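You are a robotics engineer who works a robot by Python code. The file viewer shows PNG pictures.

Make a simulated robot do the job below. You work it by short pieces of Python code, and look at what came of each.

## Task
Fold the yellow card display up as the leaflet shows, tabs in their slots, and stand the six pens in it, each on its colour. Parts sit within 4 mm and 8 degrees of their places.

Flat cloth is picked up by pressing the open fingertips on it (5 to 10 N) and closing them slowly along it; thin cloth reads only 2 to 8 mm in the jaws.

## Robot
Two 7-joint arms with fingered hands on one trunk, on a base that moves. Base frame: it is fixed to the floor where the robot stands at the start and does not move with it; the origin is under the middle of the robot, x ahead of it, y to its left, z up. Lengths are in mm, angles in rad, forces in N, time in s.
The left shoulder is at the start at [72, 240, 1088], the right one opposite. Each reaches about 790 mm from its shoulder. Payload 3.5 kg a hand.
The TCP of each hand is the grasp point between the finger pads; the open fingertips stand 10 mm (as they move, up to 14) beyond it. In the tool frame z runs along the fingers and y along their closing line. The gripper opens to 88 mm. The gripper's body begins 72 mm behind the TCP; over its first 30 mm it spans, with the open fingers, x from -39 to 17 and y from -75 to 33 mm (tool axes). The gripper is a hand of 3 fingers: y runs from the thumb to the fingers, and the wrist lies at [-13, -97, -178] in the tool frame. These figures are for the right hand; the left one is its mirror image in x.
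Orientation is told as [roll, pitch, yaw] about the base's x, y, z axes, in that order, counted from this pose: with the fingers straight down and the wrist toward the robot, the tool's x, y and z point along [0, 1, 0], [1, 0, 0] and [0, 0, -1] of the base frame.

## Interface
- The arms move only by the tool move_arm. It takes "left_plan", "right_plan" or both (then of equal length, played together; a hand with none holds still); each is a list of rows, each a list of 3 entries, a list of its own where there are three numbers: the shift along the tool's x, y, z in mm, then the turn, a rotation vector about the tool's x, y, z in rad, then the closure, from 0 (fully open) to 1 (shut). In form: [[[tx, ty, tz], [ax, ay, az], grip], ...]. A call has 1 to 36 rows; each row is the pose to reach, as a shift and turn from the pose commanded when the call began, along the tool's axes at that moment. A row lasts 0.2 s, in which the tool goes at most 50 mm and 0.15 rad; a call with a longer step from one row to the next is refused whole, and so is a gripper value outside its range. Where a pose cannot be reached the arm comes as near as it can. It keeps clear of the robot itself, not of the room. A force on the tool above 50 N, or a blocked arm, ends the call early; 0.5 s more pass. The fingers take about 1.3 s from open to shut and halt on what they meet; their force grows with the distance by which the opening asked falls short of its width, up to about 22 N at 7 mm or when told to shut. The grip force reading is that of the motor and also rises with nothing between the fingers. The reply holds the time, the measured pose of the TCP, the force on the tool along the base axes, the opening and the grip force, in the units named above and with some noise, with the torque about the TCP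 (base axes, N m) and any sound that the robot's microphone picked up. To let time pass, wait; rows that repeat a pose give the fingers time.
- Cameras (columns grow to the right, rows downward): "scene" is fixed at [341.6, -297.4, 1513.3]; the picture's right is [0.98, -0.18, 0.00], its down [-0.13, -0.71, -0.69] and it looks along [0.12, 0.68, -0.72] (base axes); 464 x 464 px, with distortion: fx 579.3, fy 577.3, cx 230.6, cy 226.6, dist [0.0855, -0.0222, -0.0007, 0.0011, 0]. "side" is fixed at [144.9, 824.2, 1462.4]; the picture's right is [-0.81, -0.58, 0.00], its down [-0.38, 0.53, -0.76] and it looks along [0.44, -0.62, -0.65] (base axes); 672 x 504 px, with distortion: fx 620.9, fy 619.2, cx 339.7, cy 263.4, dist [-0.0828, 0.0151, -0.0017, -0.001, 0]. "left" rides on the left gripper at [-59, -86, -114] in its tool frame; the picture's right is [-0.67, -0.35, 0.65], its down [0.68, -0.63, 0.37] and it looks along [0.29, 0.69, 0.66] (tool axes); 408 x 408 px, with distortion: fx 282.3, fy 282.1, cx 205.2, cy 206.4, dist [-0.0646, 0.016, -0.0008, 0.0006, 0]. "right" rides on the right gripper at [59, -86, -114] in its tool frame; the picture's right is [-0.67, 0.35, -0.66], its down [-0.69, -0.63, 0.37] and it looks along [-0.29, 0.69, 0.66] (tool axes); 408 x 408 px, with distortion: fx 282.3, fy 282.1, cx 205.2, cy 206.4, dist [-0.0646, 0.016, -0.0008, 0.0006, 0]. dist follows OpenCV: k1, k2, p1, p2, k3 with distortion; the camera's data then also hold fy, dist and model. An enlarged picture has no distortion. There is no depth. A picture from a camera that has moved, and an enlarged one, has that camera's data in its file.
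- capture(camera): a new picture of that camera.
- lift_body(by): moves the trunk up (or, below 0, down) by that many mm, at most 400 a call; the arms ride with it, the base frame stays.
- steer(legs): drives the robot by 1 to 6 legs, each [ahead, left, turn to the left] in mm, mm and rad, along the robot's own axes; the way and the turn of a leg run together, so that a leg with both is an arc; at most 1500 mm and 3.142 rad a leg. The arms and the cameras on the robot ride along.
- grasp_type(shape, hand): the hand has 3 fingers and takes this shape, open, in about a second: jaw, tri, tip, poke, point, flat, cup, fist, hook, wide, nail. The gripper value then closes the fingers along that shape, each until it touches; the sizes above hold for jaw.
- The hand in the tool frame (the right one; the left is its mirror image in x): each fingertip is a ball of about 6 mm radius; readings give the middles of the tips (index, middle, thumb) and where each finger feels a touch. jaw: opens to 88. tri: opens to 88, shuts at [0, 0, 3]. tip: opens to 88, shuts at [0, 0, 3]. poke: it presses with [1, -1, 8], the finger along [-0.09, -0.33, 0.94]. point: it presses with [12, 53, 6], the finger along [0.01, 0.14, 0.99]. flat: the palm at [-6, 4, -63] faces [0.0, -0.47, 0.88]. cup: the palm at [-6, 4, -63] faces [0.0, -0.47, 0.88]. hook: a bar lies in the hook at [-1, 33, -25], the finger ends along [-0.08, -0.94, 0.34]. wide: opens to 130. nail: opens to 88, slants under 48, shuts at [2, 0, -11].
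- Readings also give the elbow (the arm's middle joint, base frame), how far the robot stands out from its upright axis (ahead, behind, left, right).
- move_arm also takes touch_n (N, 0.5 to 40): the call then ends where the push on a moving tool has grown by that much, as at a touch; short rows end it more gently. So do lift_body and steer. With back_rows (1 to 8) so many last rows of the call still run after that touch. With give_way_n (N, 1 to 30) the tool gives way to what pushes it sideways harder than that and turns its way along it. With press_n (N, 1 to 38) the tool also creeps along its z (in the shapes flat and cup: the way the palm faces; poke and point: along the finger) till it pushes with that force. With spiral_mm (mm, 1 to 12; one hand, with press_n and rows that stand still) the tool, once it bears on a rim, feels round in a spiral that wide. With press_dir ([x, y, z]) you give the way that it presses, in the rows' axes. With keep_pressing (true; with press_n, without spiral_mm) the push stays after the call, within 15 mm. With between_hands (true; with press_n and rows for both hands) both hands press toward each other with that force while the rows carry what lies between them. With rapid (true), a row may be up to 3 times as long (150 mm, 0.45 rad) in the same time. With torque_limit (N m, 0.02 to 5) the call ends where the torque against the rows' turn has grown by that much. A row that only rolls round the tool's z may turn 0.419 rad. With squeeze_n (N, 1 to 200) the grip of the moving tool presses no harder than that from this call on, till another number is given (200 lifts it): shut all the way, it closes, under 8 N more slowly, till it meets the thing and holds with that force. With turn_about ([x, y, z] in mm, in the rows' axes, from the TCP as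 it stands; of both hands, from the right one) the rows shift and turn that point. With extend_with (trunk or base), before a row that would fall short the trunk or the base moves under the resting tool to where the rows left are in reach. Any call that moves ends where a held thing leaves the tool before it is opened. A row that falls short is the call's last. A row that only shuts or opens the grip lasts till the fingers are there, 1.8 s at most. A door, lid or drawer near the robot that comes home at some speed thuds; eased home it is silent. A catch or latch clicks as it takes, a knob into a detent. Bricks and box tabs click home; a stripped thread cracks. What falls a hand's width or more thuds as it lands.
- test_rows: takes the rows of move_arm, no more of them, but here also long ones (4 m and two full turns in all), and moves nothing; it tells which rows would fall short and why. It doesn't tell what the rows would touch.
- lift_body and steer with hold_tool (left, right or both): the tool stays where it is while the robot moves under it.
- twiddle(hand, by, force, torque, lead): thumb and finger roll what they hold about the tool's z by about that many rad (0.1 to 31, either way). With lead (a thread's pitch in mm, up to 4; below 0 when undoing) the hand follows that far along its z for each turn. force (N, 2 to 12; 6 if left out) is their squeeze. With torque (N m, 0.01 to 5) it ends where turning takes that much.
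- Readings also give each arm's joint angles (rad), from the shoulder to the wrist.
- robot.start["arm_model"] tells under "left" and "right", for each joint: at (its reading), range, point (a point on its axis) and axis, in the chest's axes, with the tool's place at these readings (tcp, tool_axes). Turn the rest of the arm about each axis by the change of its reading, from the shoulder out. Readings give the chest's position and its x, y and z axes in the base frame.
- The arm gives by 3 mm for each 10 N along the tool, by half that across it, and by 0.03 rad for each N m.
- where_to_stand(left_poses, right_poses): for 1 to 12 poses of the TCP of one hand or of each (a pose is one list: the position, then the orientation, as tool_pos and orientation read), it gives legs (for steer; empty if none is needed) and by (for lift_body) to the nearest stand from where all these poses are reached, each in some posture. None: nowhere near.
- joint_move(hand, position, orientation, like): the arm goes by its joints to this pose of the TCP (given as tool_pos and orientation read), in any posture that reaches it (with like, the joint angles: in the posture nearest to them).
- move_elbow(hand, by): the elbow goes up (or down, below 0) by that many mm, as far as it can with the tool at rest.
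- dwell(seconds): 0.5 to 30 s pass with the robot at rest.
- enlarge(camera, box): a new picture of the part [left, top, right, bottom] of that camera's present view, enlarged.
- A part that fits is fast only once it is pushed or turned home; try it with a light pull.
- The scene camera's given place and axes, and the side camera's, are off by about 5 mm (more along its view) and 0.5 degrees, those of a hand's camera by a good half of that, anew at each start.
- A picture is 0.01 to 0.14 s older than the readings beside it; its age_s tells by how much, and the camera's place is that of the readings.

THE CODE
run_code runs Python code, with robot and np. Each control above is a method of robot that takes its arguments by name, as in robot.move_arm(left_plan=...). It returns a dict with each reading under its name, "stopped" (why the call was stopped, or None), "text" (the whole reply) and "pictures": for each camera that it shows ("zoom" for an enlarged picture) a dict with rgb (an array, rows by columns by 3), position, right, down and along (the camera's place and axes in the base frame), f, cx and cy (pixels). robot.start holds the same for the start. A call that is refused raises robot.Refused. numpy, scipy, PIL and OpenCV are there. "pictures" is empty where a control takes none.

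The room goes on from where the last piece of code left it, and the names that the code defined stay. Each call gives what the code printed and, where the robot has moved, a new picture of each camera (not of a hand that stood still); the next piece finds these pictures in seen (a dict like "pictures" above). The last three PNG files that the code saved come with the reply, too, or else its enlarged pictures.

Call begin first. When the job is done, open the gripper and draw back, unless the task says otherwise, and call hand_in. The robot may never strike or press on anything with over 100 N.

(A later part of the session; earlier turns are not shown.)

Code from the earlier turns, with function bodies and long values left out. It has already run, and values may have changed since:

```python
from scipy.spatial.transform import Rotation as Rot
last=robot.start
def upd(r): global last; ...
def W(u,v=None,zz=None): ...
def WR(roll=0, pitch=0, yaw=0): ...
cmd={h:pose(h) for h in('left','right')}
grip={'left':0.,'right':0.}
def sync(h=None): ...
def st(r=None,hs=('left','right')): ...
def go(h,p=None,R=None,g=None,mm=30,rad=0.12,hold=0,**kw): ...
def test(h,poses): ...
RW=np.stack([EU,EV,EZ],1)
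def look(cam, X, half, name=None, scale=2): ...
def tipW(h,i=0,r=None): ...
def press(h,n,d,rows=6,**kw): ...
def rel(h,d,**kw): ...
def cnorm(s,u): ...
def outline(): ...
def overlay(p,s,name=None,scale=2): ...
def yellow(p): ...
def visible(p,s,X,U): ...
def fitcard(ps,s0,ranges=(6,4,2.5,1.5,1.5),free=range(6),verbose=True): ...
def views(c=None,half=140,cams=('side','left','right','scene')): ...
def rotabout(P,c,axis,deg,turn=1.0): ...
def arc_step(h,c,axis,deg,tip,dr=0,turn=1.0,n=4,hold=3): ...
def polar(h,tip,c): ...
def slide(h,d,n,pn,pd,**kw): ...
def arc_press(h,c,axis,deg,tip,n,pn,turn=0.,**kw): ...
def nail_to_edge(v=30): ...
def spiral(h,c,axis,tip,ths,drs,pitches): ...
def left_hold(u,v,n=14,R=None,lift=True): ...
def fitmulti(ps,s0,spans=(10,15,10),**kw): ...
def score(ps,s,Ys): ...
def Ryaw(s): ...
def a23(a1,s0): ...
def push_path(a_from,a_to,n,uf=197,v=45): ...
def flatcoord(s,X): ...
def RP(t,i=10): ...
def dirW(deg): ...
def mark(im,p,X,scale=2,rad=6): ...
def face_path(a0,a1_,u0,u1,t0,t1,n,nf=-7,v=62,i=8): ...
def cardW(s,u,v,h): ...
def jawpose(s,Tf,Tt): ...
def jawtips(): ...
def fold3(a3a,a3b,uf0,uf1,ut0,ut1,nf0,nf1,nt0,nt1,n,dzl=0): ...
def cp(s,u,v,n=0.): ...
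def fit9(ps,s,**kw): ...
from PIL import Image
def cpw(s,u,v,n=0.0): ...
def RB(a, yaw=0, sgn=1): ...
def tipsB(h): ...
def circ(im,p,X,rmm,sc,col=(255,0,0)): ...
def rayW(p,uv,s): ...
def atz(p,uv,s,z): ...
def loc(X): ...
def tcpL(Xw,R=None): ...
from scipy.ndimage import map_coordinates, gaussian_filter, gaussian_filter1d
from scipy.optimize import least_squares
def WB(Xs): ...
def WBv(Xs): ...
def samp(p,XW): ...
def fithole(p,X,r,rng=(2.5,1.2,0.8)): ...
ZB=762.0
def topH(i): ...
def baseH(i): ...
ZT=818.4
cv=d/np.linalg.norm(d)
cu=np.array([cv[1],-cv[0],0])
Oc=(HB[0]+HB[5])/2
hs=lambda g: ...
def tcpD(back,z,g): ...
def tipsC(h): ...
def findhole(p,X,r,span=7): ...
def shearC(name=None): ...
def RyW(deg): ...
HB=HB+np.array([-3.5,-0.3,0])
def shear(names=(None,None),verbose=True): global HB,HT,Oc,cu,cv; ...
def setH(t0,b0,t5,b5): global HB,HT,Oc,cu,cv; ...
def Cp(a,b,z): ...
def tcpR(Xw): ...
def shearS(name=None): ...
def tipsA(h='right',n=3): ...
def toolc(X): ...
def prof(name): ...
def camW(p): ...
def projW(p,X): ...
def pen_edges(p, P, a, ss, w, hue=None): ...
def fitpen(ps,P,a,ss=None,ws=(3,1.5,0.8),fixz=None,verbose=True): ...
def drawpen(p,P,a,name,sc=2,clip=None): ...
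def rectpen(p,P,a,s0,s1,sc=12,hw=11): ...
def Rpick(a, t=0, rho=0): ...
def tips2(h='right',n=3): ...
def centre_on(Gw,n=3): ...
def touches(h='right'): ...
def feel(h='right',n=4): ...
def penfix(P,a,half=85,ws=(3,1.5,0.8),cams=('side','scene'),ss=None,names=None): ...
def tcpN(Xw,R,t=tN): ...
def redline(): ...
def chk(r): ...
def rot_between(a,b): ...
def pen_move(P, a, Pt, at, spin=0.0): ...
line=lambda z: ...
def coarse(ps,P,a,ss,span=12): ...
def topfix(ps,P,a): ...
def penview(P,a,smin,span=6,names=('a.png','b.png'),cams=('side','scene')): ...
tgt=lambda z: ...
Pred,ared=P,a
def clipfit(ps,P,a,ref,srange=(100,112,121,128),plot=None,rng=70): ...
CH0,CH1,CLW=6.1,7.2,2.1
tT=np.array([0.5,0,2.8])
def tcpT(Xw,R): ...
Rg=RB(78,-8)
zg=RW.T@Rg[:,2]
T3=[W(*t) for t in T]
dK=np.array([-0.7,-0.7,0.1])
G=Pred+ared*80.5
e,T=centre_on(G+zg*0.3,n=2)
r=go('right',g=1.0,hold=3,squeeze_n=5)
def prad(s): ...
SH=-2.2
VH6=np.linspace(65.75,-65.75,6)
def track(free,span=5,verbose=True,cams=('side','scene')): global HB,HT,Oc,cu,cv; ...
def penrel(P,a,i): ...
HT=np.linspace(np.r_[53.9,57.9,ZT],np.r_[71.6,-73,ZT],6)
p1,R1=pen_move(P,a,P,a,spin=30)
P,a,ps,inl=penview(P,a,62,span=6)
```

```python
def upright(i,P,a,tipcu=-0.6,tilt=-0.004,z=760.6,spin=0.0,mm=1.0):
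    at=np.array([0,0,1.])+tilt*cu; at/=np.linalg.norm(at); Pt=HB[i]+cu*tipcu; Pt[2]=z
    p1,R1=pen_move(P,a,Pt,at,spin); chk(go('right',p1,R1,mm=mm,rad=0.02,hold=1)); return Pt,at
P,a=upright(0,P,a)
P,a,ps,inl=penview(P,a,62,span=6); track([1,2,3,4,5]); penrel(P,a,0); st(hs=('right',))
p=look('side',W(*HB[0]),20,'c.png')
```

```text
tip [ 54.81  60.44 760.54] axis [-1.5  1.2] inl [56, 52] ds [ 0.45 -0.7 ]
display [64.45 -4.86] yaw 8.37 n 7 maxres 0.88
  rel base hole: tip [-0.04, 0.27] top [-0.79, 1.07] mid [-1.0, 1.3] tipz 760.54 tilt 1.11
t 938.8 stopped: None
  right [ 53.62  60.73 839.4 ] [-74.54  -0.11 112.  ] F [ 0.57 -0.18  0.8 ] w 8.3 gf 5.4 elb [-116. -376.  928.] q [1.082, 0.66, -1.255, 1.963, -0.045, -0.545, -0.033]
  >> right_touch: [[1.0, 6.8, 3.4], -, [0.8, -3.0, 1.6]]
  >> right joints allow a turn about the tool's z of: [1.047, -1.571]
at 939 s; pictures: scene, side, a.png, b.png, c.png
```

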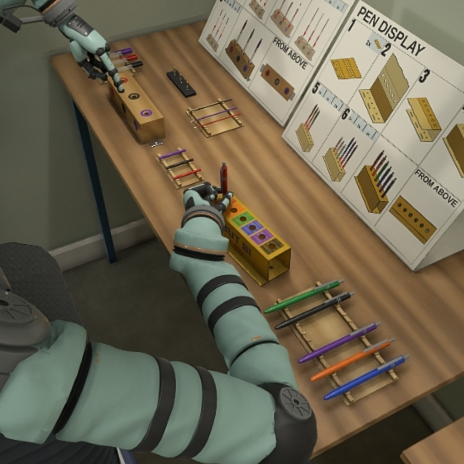

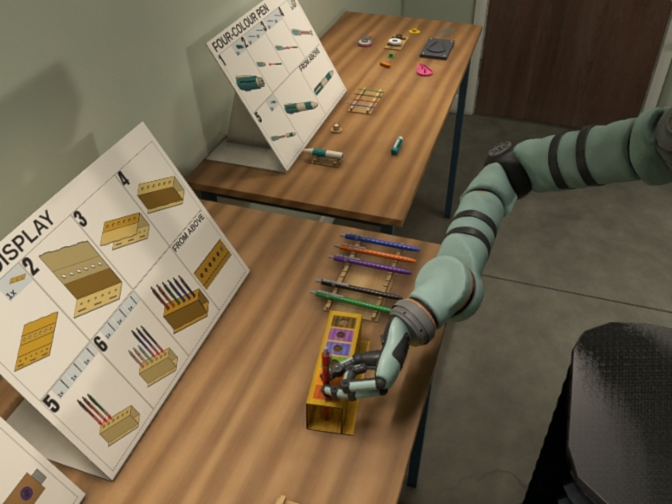

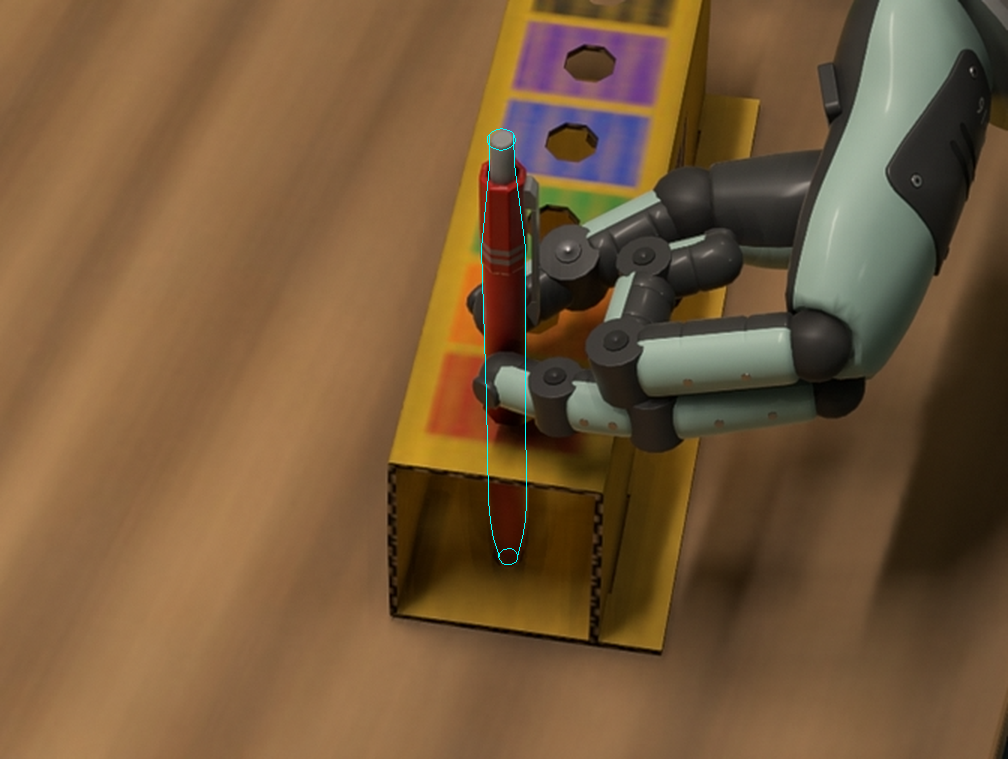

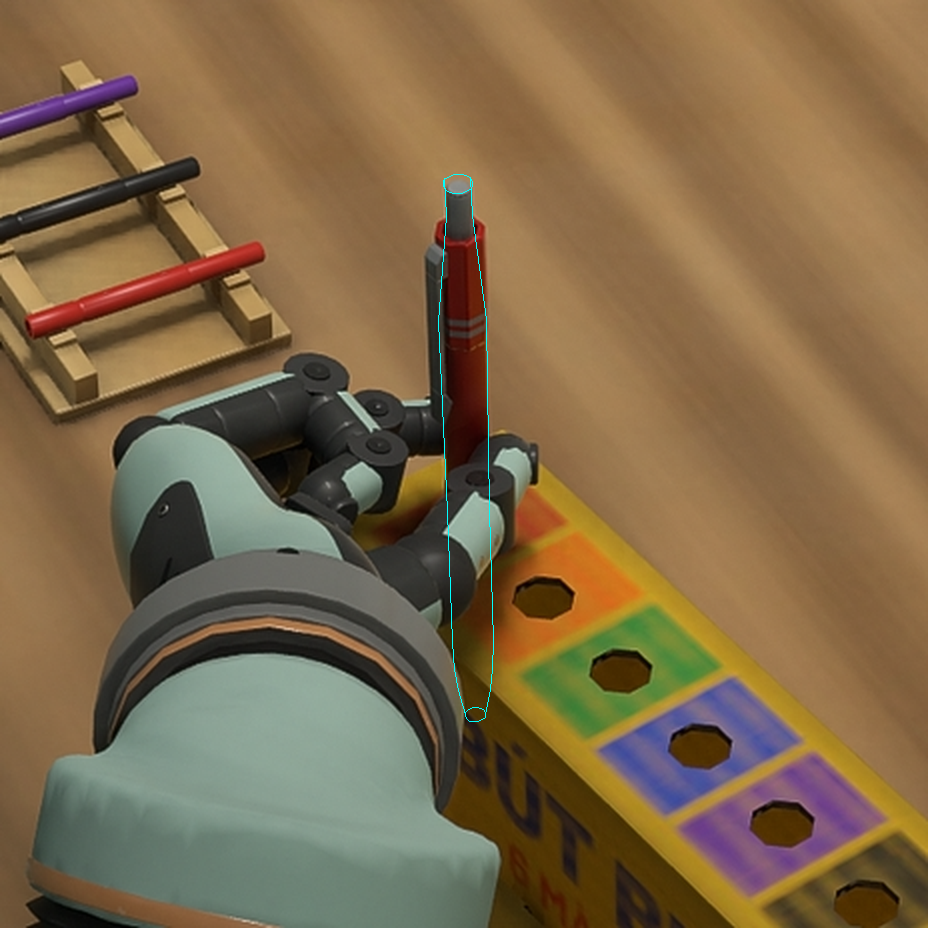

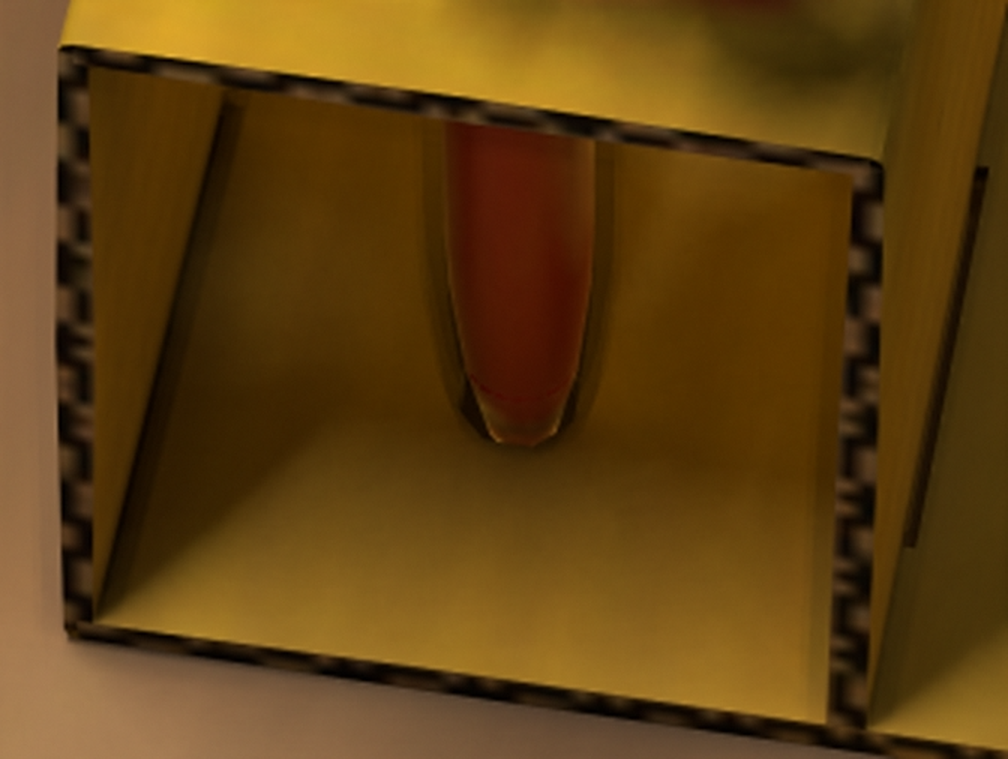

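```python
P,a=upright(0,P,a,z=760.3)
P,a,ps,inl=penview(P,a,62,span=6,names=None); track([1,2,3,4,5]); penrel(P,a,0)
r=go('right',g=0.82,hold=3); st(hs=('right',))
P,a,ps,inl=penview(P,a,62,span=12,names=None); track([1,2,3,4,5]); penrel(P,a,0)
p,R=cmd['right']; zW=RW.T@R[:,2]
r=rel('right',-zW*30,mm=6,hold=3)
P,a,ps,inl=penview(P,a,62,span=12); track([1,2,3,4,5]); penrel(P,a,0); print(clipfit(ps,P,a,-cu))
```

```text
tip [ 54.72  60.34 760.42] axis [-0.8 -0.8] inl [64, 56] ds [ 0.25 -0.  ]
display [64.47 -4.81] yaw 8.34 n 7 maxres 0.86
  rel base hole: tip [-0.2, 0.12] top [-0.73, -0.27] mid [-0.88, -0.39] tipz 760.42 tilt 0.67
t 941.3 stopped: None
  right [ 55.6   59.04 840.8 ] [-74.31  -1.09 111.94] F [ 0.11 -0.04 -0.13] w 16.7 gf 0.0 elb [-118. -380.  924.] q [1.073, 0.663, -1.246, 1.962, -0.051, -0.529, -0.028]
  >> right joints allow a turn about the tool's z of: [1.047, -1.571]
tip [ 55.79  59.91 760.15] axis [-6.9 -0. ] inl [48, 64] ds [-0.25 -0.55]
display [64.5  -4.89] yaw 8.32 n 6 maxres 0.94
  rel base hole: tip [0.7, -0.36] top [-3.22, 0.2] mid [-4.32, 0.35] tipz 760.15 tilt 3.97
tip [ 55.67  59.84 760.16] axis [-6.8  0.1] inl [80, 68] ds [ 0.3  -0.25]
display [64.5  -4.89] yaw 8.32 n 6 maxres 0.95
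  rel base hole: tip [0.57, -0.42] top [-3.29, 0.18] mid [-4.37, 0.35] tipz 760.16 tilt 3.92
(2.5, array([-0.98, -0.19, -0.07]), array([7. , 1.5]))
at 943 s; pictures: scene, right, side, a.png, b.png
```

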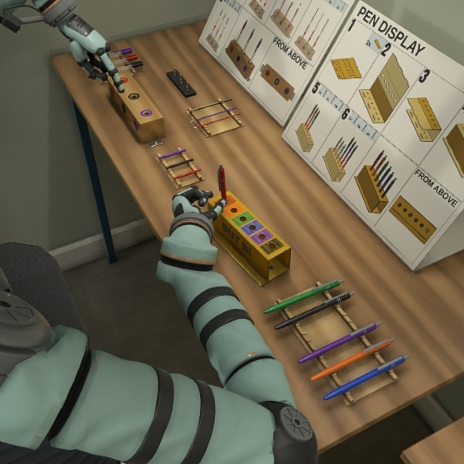

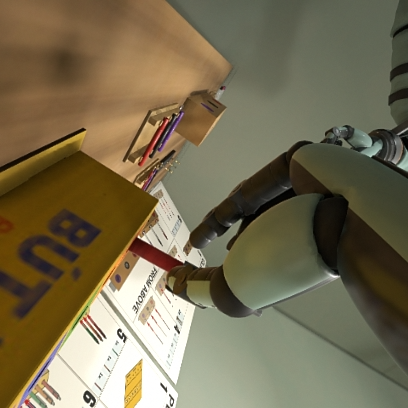

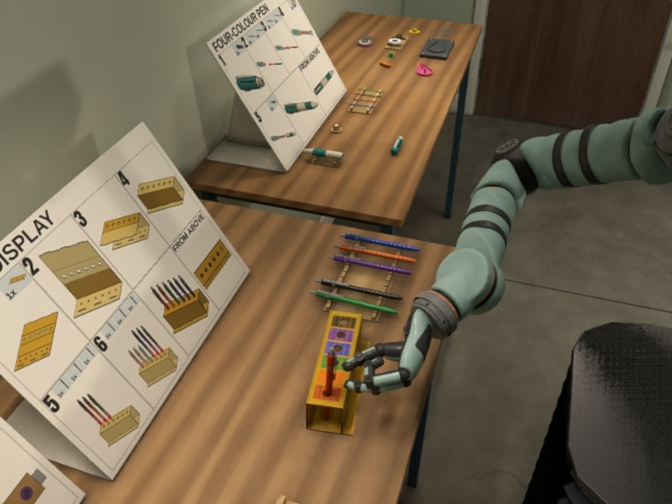

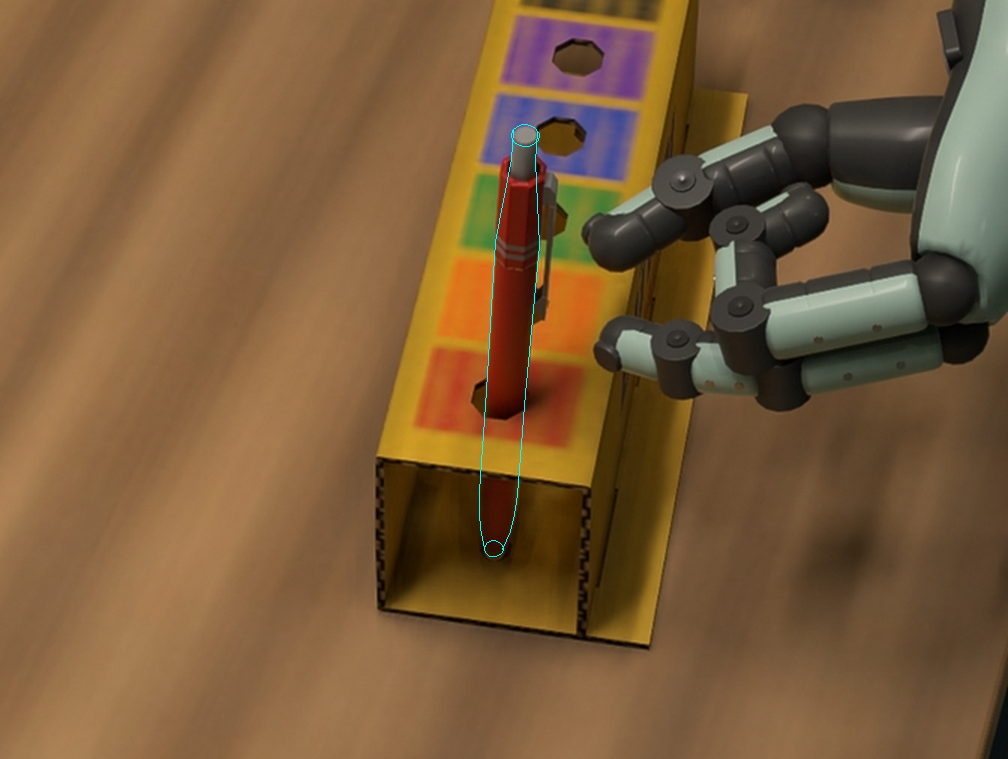

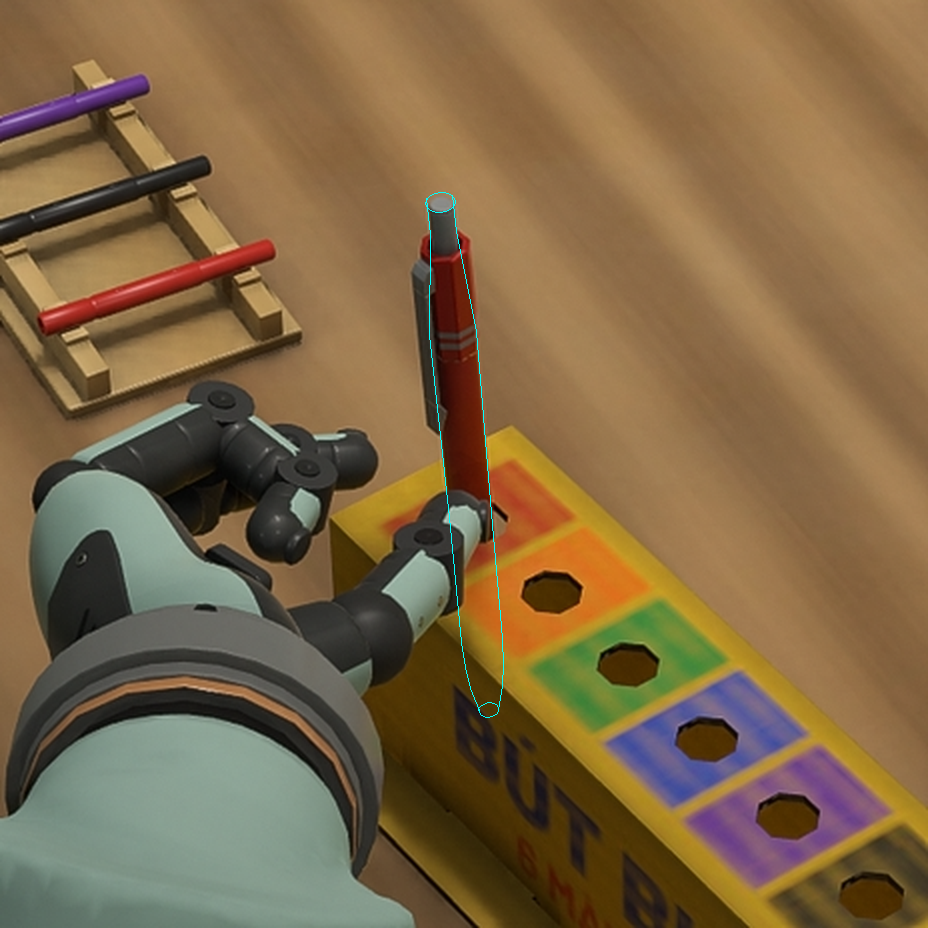

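```python
Pred,ared=P,a
chk(rel('right',-zW*30+[0,0,50],mm=20))
RRp=RyW(-6)@WR(0,0,8.3+40)
chk(go('right',W(-20,-120,920),RB(30,-10)))
chk(go('right',W(-10,-150,900),RRp))
r=robot.grasp_type(shape='point',hand='right'); upd(r); sync('right'); grip['right']=0.0
def shearK(names=(None,None)):
    # base hole of black (scene) and end corners (side)
    p=look('scene',W(*(HT[5]+HB[5])/2),45,names[1]); A,ra,ea=findhole(p,HT[5],6.2); B,rb,eb=findhole(p,HB[5],3.6); d=A-B
    print('scene shear cu %.2f cv %.2f'%(d@cu,d@cv),round(ea,2),round(eb,2))
def endshear(name=None,verbose=True):
    # side camera: outer faces of the back wall at the left end, top and bottom
    c=Oc+cv*86; p=look('side',W(*(c+[0,0,790])),42,name); out=[]
    for nm,c0 in (('back',23.2),('front',-24.3)):
        zs=np.arange(766,815,1.0); t=np.arange(-4,4,0.04)
        G=c+cu*(c0+t[None,:,None]+SH*(zs[:,None,None]-762)/57)+np.array([0,0,1.])*zs[:,None,None]
        I=np.sqrt(samp(p,G).mean(2)+4); best=None
        for sl in np.arange(-1.5,3.5,0.02):
            sh=sl*(zs-790)/57; J=np.array([np.interp(t+s_,t,row) for s_,row in zip(sh,I)]).mean(0)
            g=gaussian_filter1d(J,3,order=1,mode='nearest')[30:-30]; sc=(g**2).sum()
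            if best is None or sc>best[0]: best=(sc,sl)
        out.append(SH+best[1])
    if verbose: print('t',last['time'],'wall lean back %.2f front %.2f'%tuple(out))
    return out
track([1,2,3,4,5]); endshear('a.png')
chk(go('right',tcpR(Cp(-45,-42,850)),RRp))
chk(go('right',tcpR(Cp(-35.5,-42,778)),RRp,mm=15,hold=2)); tipsC('right')
RL=RW@Rot.from_rotvec([0,0,np.radians(8.3-25)]).as_matrix()@RW.T@WR(0,-25,0); print(RW.T@RL[:,2])
print(test('left',[(tcpL(Cp(-80,60,900)),RL),(tcpL(Cp(-45,-5,845)),RL),(tcpL(Cp(-30,-5,823)),RL)])['text'])
pL=look('right',W(*Cp(-30,-40,775)),55,'b.png'); pS=look('side',W(*Cp(-30,-40,785)),55,'c.png')
```

```text
display [64.48 -3.95] yaw 8.32 n 1 maxres 0.00
t 949.5 wall lean back -2.00 front -1.58
   tip 0 -34.5 -39.7 779.4
   tip 1 -71.7 -92.6 823.6
   tip 2 -58.9 -54.0 799.0
[ 0.4  -0.12 -0.91]
left hand would fall short: row 1, 2, 3 (row 1: joint 4 at its end (1 is at the shoulder); short by 162.0 mm and 0.384 rad; another posture of the arm reaches the last pose; with extend_with the robot looks for a place from which the rows are in reach)
left fingertips at the last pose, as now bent (base frame): [[461.0, 348.0, 824.0], [387.0, 368.0, 843.0], [427.0, 345.0, 834.0]]
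at 952 s; pictures: scene, right, side, a.png, b.png, c.png
```

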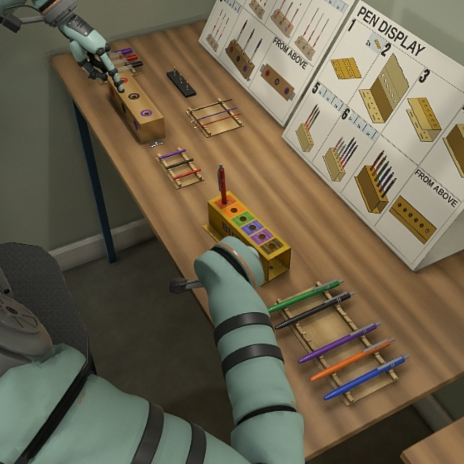

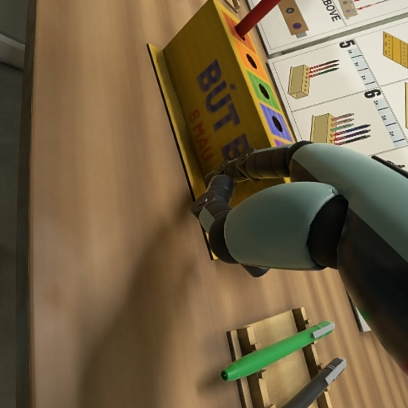

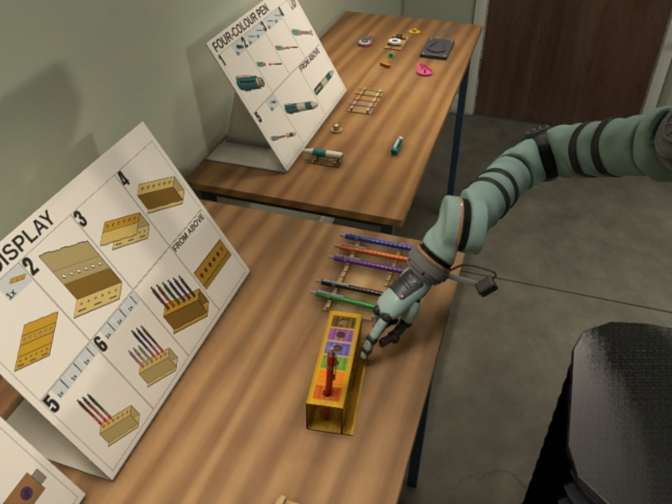

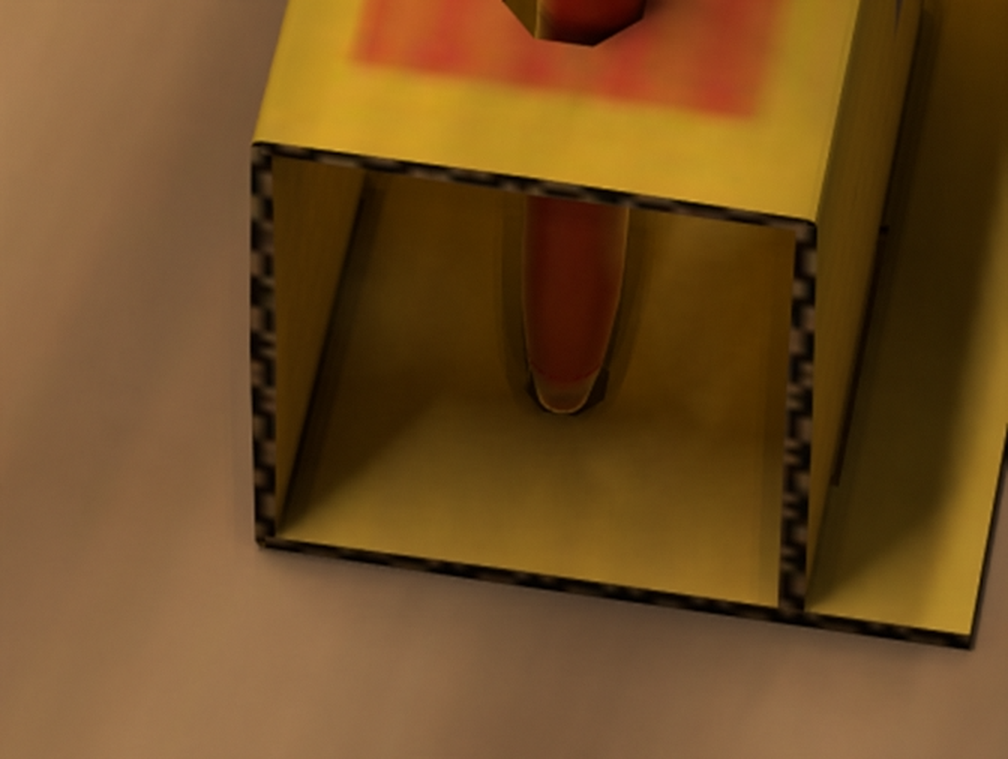

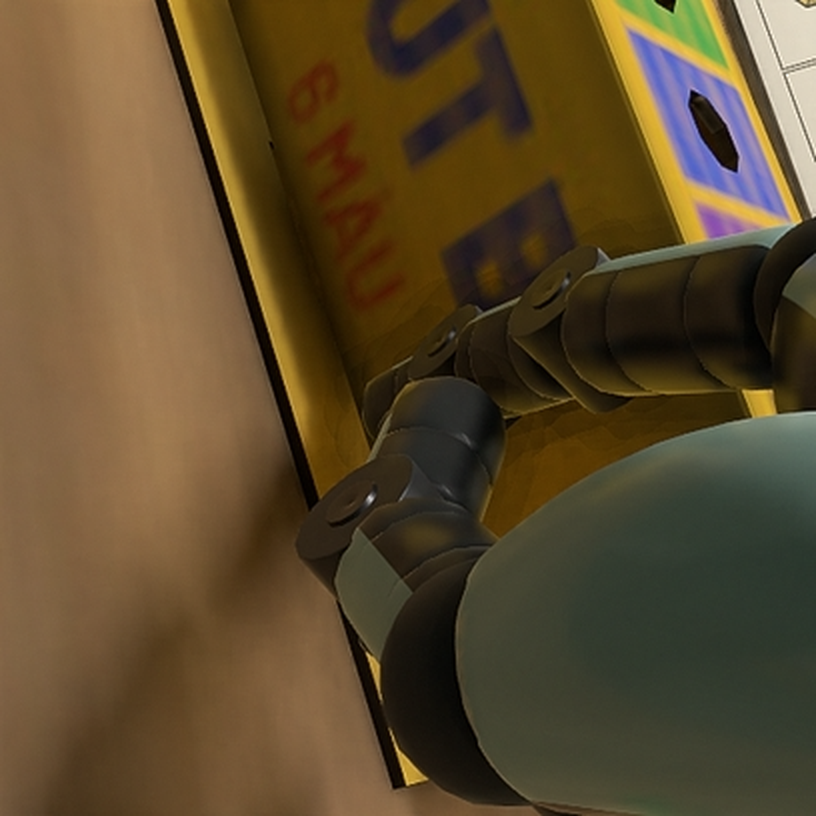

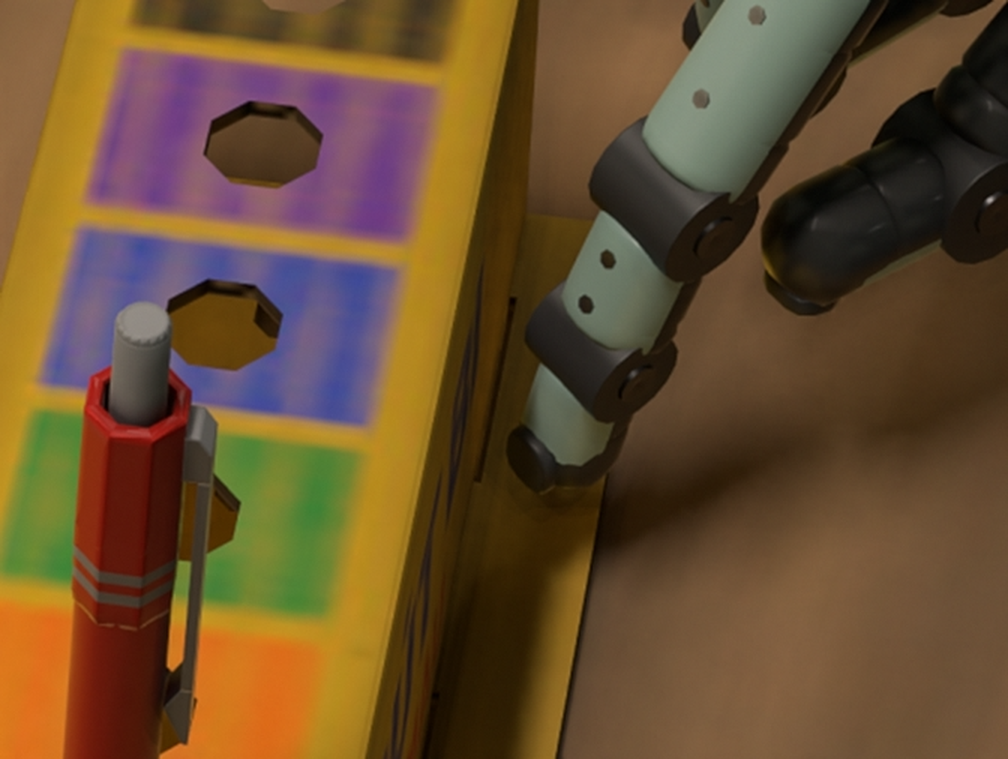

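```python
RL=RW@Rot.from_rotvec([0,0,np.radians(8.3-25)]).as_matrix()@RW.T@WR(0,-10,0)
way=[(W(10,250,975),WR(0,0,-30)),(tcpL(Cp(-10,-5,975)),WR(0,0,-20)),(tcpL(Cp(-28,-5,880)),RL),(tcpL(Cp(-36,-5,833)),RL)]
t=test('left',way); print(t['text'])
if 'every row' in t['text']:
    for k,(p_,R_) in enumerate(way):
        r=go('left',p_,R_,mm=30 if k<2 else 15,hold=2 if k==3 else 0)
        if r['stopped']: break
st(); tipsC('left')
endshear('a.png'); pC=look('scene',W(*Cp(-26,-5,820)),45,'b.png'); pR=look('right',W(*Cp(-26,-5,820)),35,'c.png')
```

```text
every row is in reach
left fingertips at the last pose, as now bent (base frame): [[456.0, 346.0, 835.0], [389.0, 366.0, 872.0], [425.0, 342.0, 853.0]]
t 959.1 stopped: None
  left [-20.97   9.87 827.8 ] [  0.06  -9.68 -16.92] F [-0.1  -0.11  0.03] w 0.0 gf 0.0 elb [-118.  340.  941.] q [1.1, 0.712, -1.143, 2.358, 0.956, -1.991, 1.997]
  right [  9.39 -94.58 775.3 ] [-3.78 -4.53 48.23] F [ 0.15  0.46 -0.29] w 0.0 gf 0.1 elb [-170. -447.  932.] q [0.883, 0.881, -0.937, 2.166, 0.984, -1.257, 0.874]
  >> left joints allow a turn about the tool's z of: [5.585, -0.524]
   tip 0 -40.0 -7.0 836.6
   tip 1 -90.9 40.0 874.1
   tip 2 -69.3 3.1 854.7
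t 959.1 wall lean back -2.00 front -1.62
at 959 s; pictures: scene, left, side, a.png, b.png, c.png
```

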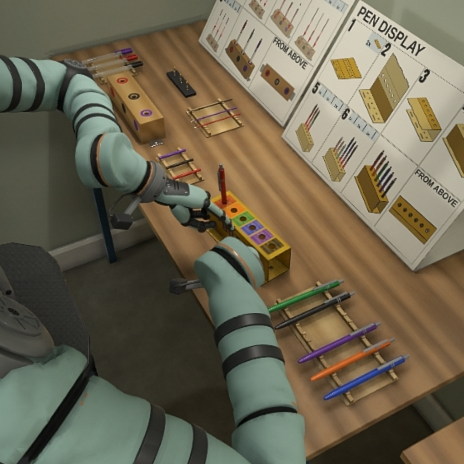

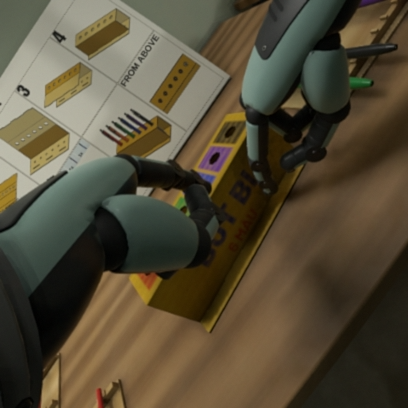

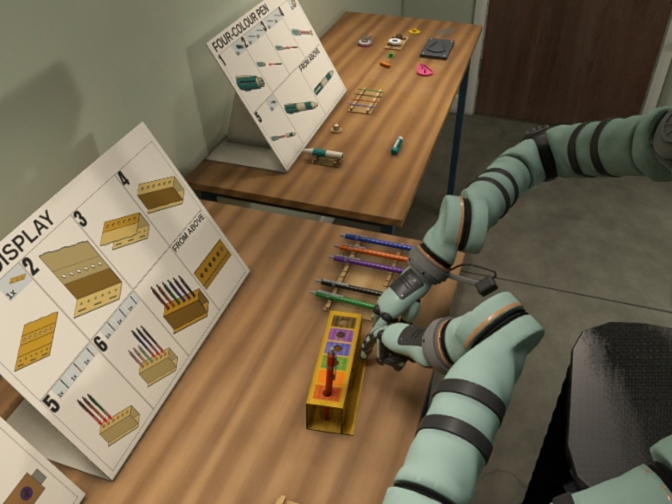

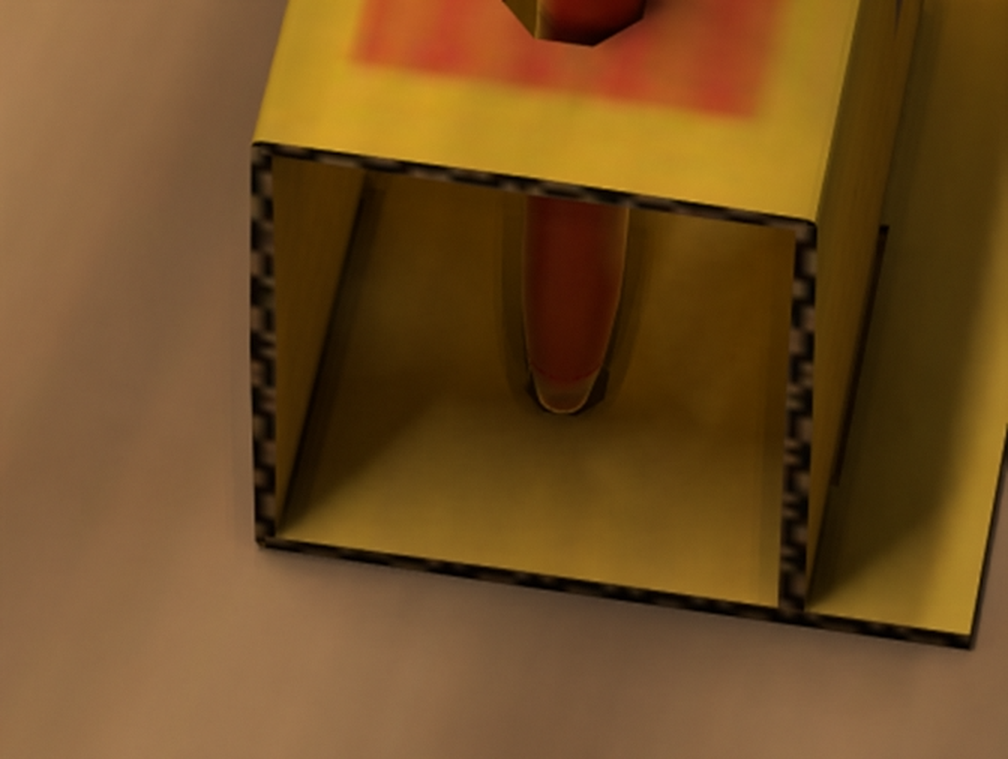

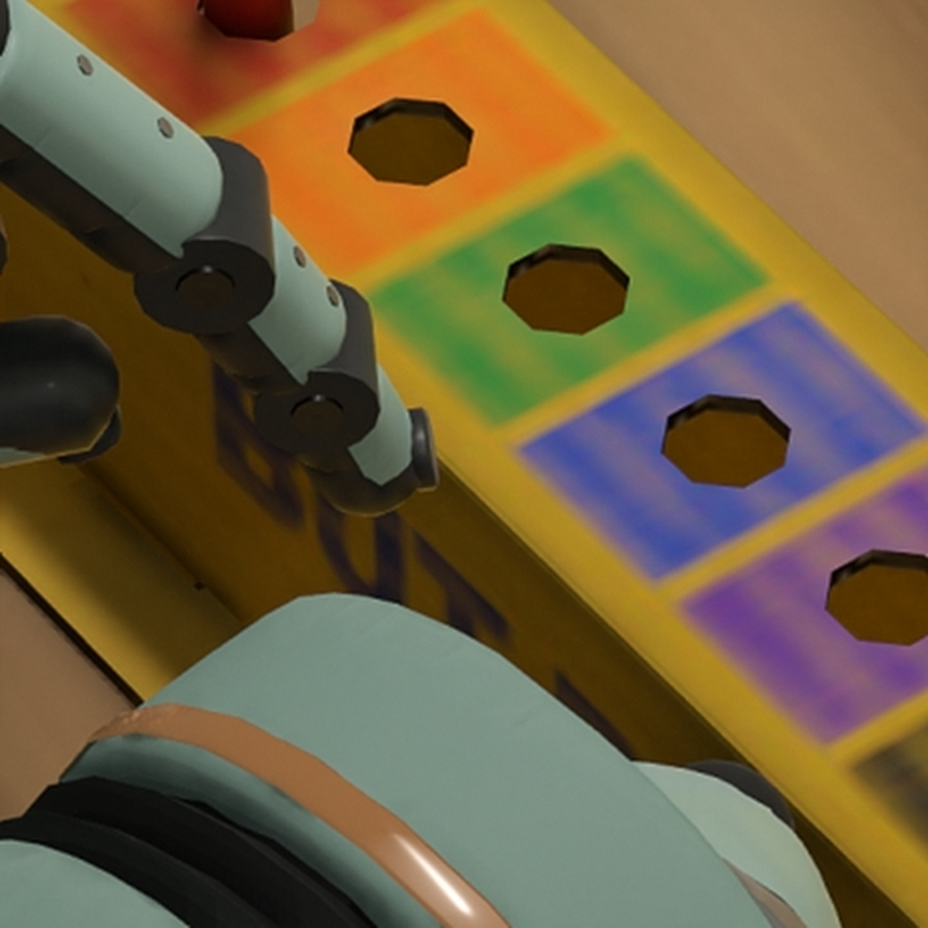

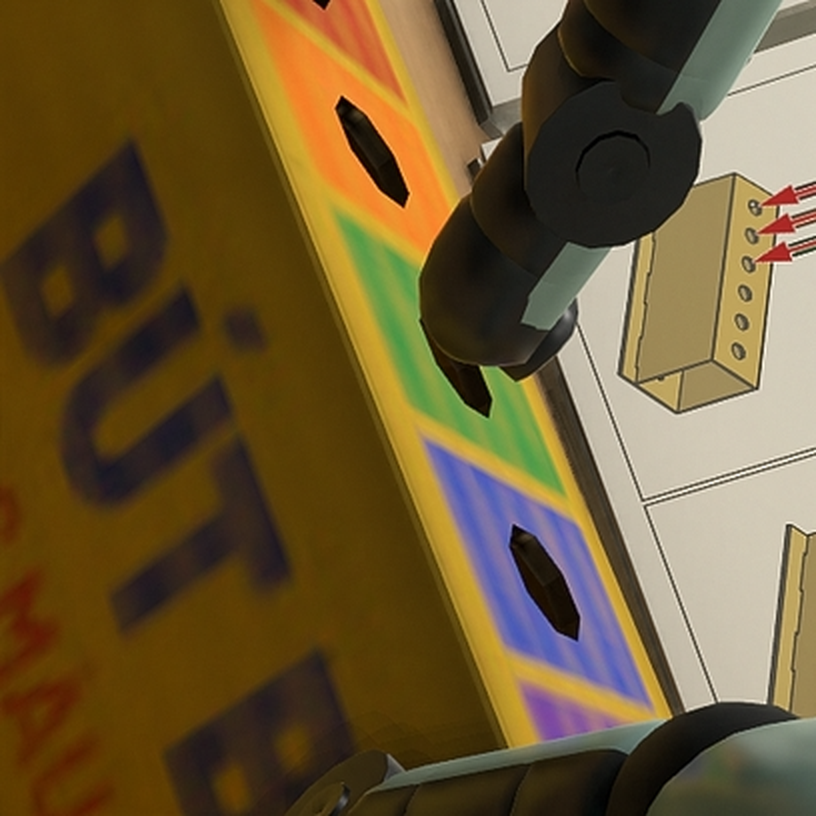

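```python
r=rel('right',cu*0.8+[0,0,-8.5],mm=3)
r=press('right',14,[0,0,-1],rows=14,keep_pressing=True); st(hs=('right',)); tipsC('right')
endshear()
t=tipW('left',0); r=rel('left',Cp(-31.5,-7,827)-t,mm=4,hold=2); tipsC('left')
T3=[W(*tipW('left',0))]
for cam,nm,sc in (('side','a.png',1.5),('scene','b.png',2),('right','c.png',2)):
    p=look(cam,W(*Cp(-28,-7,822)),25)
    im=Image.fromarray(p['rgb']); im=im.resize((int(im.width*sc),int(im.height*sc)),Image.LANCZOS)
    for t in T3: circ(im,p,t,5.7,sc)
    circ(im,p,W(*Cp(-26.3,-7,818.4)),0.4,sc,col=(0,255,255))
    im.save(nm)
```

```text
t 964.2 stopped: None
  right [ 11.52 -92.22 759.6 ] [-3.61 -6.25 48.11] F [-1.25 -1.77 12.08] w 0.0 gf 0.1 elb [-177. -445.  917.] q [0.836, 0.862, -0.941, 2.133, 0.904, -1.183, 0.841]
  >> right_still pressing with: 14
  >> right_touch: [[13.9, 56.5, 2.8], -, -]
  >> right joints allow a turn about the tool's z of: [1.571, -3.142]
   tip 0 -31.8 -35.4 765.7
   tip 1 -70.9 -91.0 807.0
   tip 2 -57.4 -51.9 783.6
t 964.2 wall lean back -2.20 front -1.66
   tip 0 -31.5 -7.0 825.9
   tip 1 -82.5 40.0 863.3
   tip 2 -60.9 3.1 844.0
at 966 s; pictures: scene, right, left, side, a.png, b.png, c.png
```

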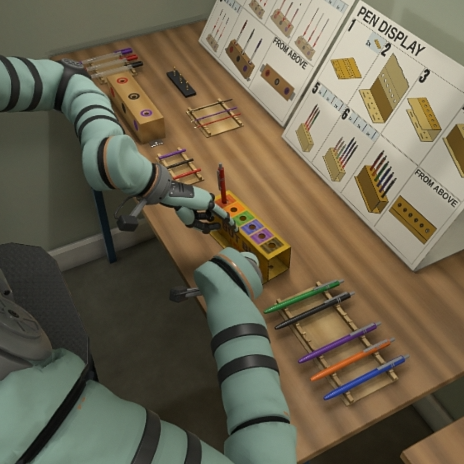

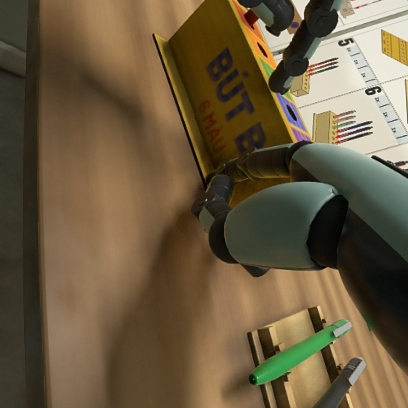

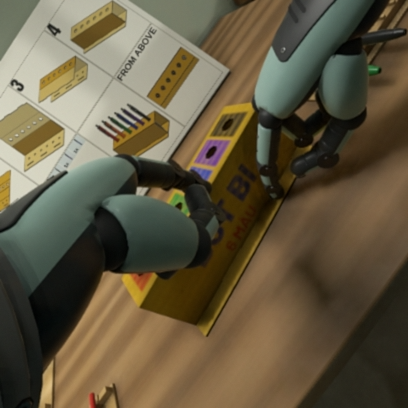

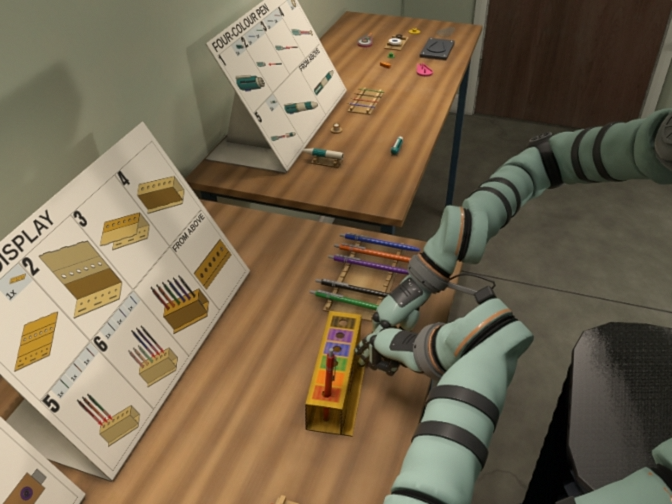

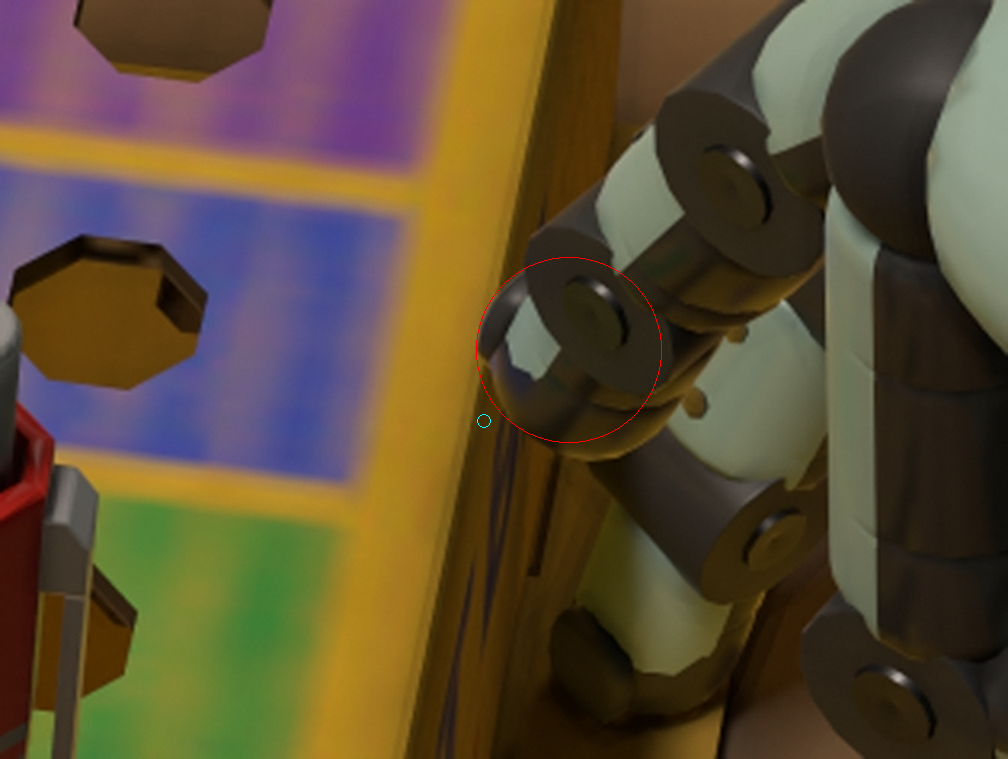

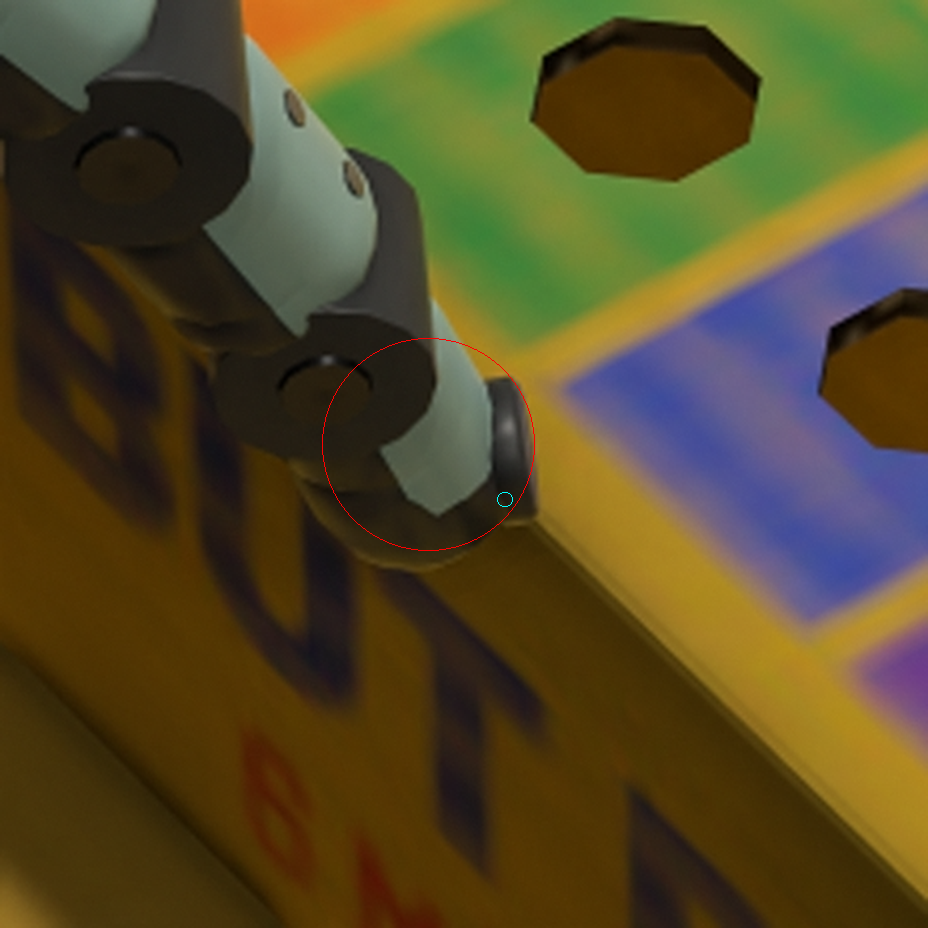

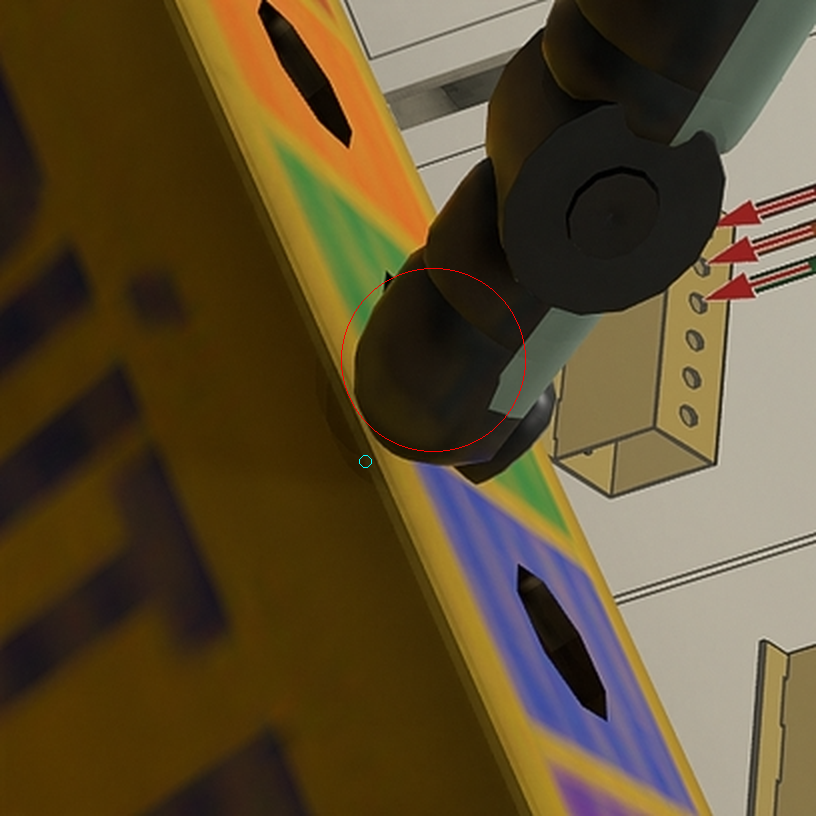

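```python
r=rel('left',[0,0,3],mm=3); r=rel('left',cu*10+cv*7,mm=5,hold=1); tipsC('left')
r=rel('left',[0,0,-2.5],mm=2)
r=press('left',8,[0,0,-1],rows=8); tipsC('left'); endshear()
dpush=cu*np.sin(np.radians(32))+np.array([0,0,-np.cos(np.radians(32))])
def Fs(): return [(np.array([cu,cv,[0,0,1]])@RW.T@np.array(last[h+'_contact_force'])).round(1).tolist() for h in ('left','right')]
for k in range(3):
    r=slide('left',cu*2,5,12,[0,0,-1]); print(Fs(),((tipW('left',0)-Oc)@cu).round(1)); endshear()
    if Fs()[0][0]<-6.3: break
for k in range(4):
    upd(robot.dwell(seconds=3)); print(Fs(),((tipW('left',0)-Oc)@cu).round(1)); endshear('a.png')
st()
```

```text
tip 0 -20.5 1.3 827.4
   tip 1 -71.4 48.3 864.8
   tip 2 -49.8 11.4 845.5
   tip 0 -18.3 -0.5 821.7
   tip 1 -71.3 47.5 856.2
   tip 2 -49.4 10.5 837.4
t 970.0 wall lean back -2.20 front -1.64
[[-0.9, 0.9, 11.6], [3.5, 1.7, 13.2]] -18.5
t 971.5 wall lean back -2.20 front -1.64
[[-2.3, 0.1, 13.5], [4.2, 2.0, 13.9]] -18.1
t 972.8 wall lean back -2.20 front -1.62
[[-4.1, 0.0, 13.2], [2.9, 1.4, 14.8]] -18.6
t 974.3 wall lean back -2.20 front -1.60
[[-6.0, 0.4, 10.3], [3.5, 1.3, 14.1]] -17.6
t 977.3 wall lean back -2.08 front -1.58
[[-4.7, -0.0, 11.3], [3.2, 1.8, 13.9]] -15.9
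t 980.3 wall lean back -2.00 front -1.48
[[-4.7, -0.3, 11.9], [4.1, 2.2, 13.4]] -15.4
t 983.3 wall lean back -1.98 front -1.48
[[-3.9, -0.4, 9.3], [4.4, 2.5, 14.9]] -16.3
t 986.3 wall lean back -1.96 front -1.44
t 986.3 stopped: None
  left [  2.88  21.03 812.6 ] [ -0.29 -11.   -17.2 ] F [-3.75 -0.69 10.18] w 80.7 gf 0.0 elb [-125.  357.  944.] q [1.072, 0.766, -1.148, 2.285, 0.829, -1.792, 1.873]
  right [ 10.47 -91.88 761.5 ] [-3.55 -6.3  47.77] F [ 3.45  2.6  14.28] w 80.7 gf 0.1 elb [-176. -446.  920.] q [0.838, 0.859, -0.941, 2.131, 0.904, -1.187, 0.845]
  >> left_touch: [[-12.5, 52.6, 2.9], -, -]
  >> right_still pressing with: 14
  >> right_touch: [[15.3, 55.7, 4.0], -, -]
at 986 s; pictures: scene, right, left, side, a.png
```

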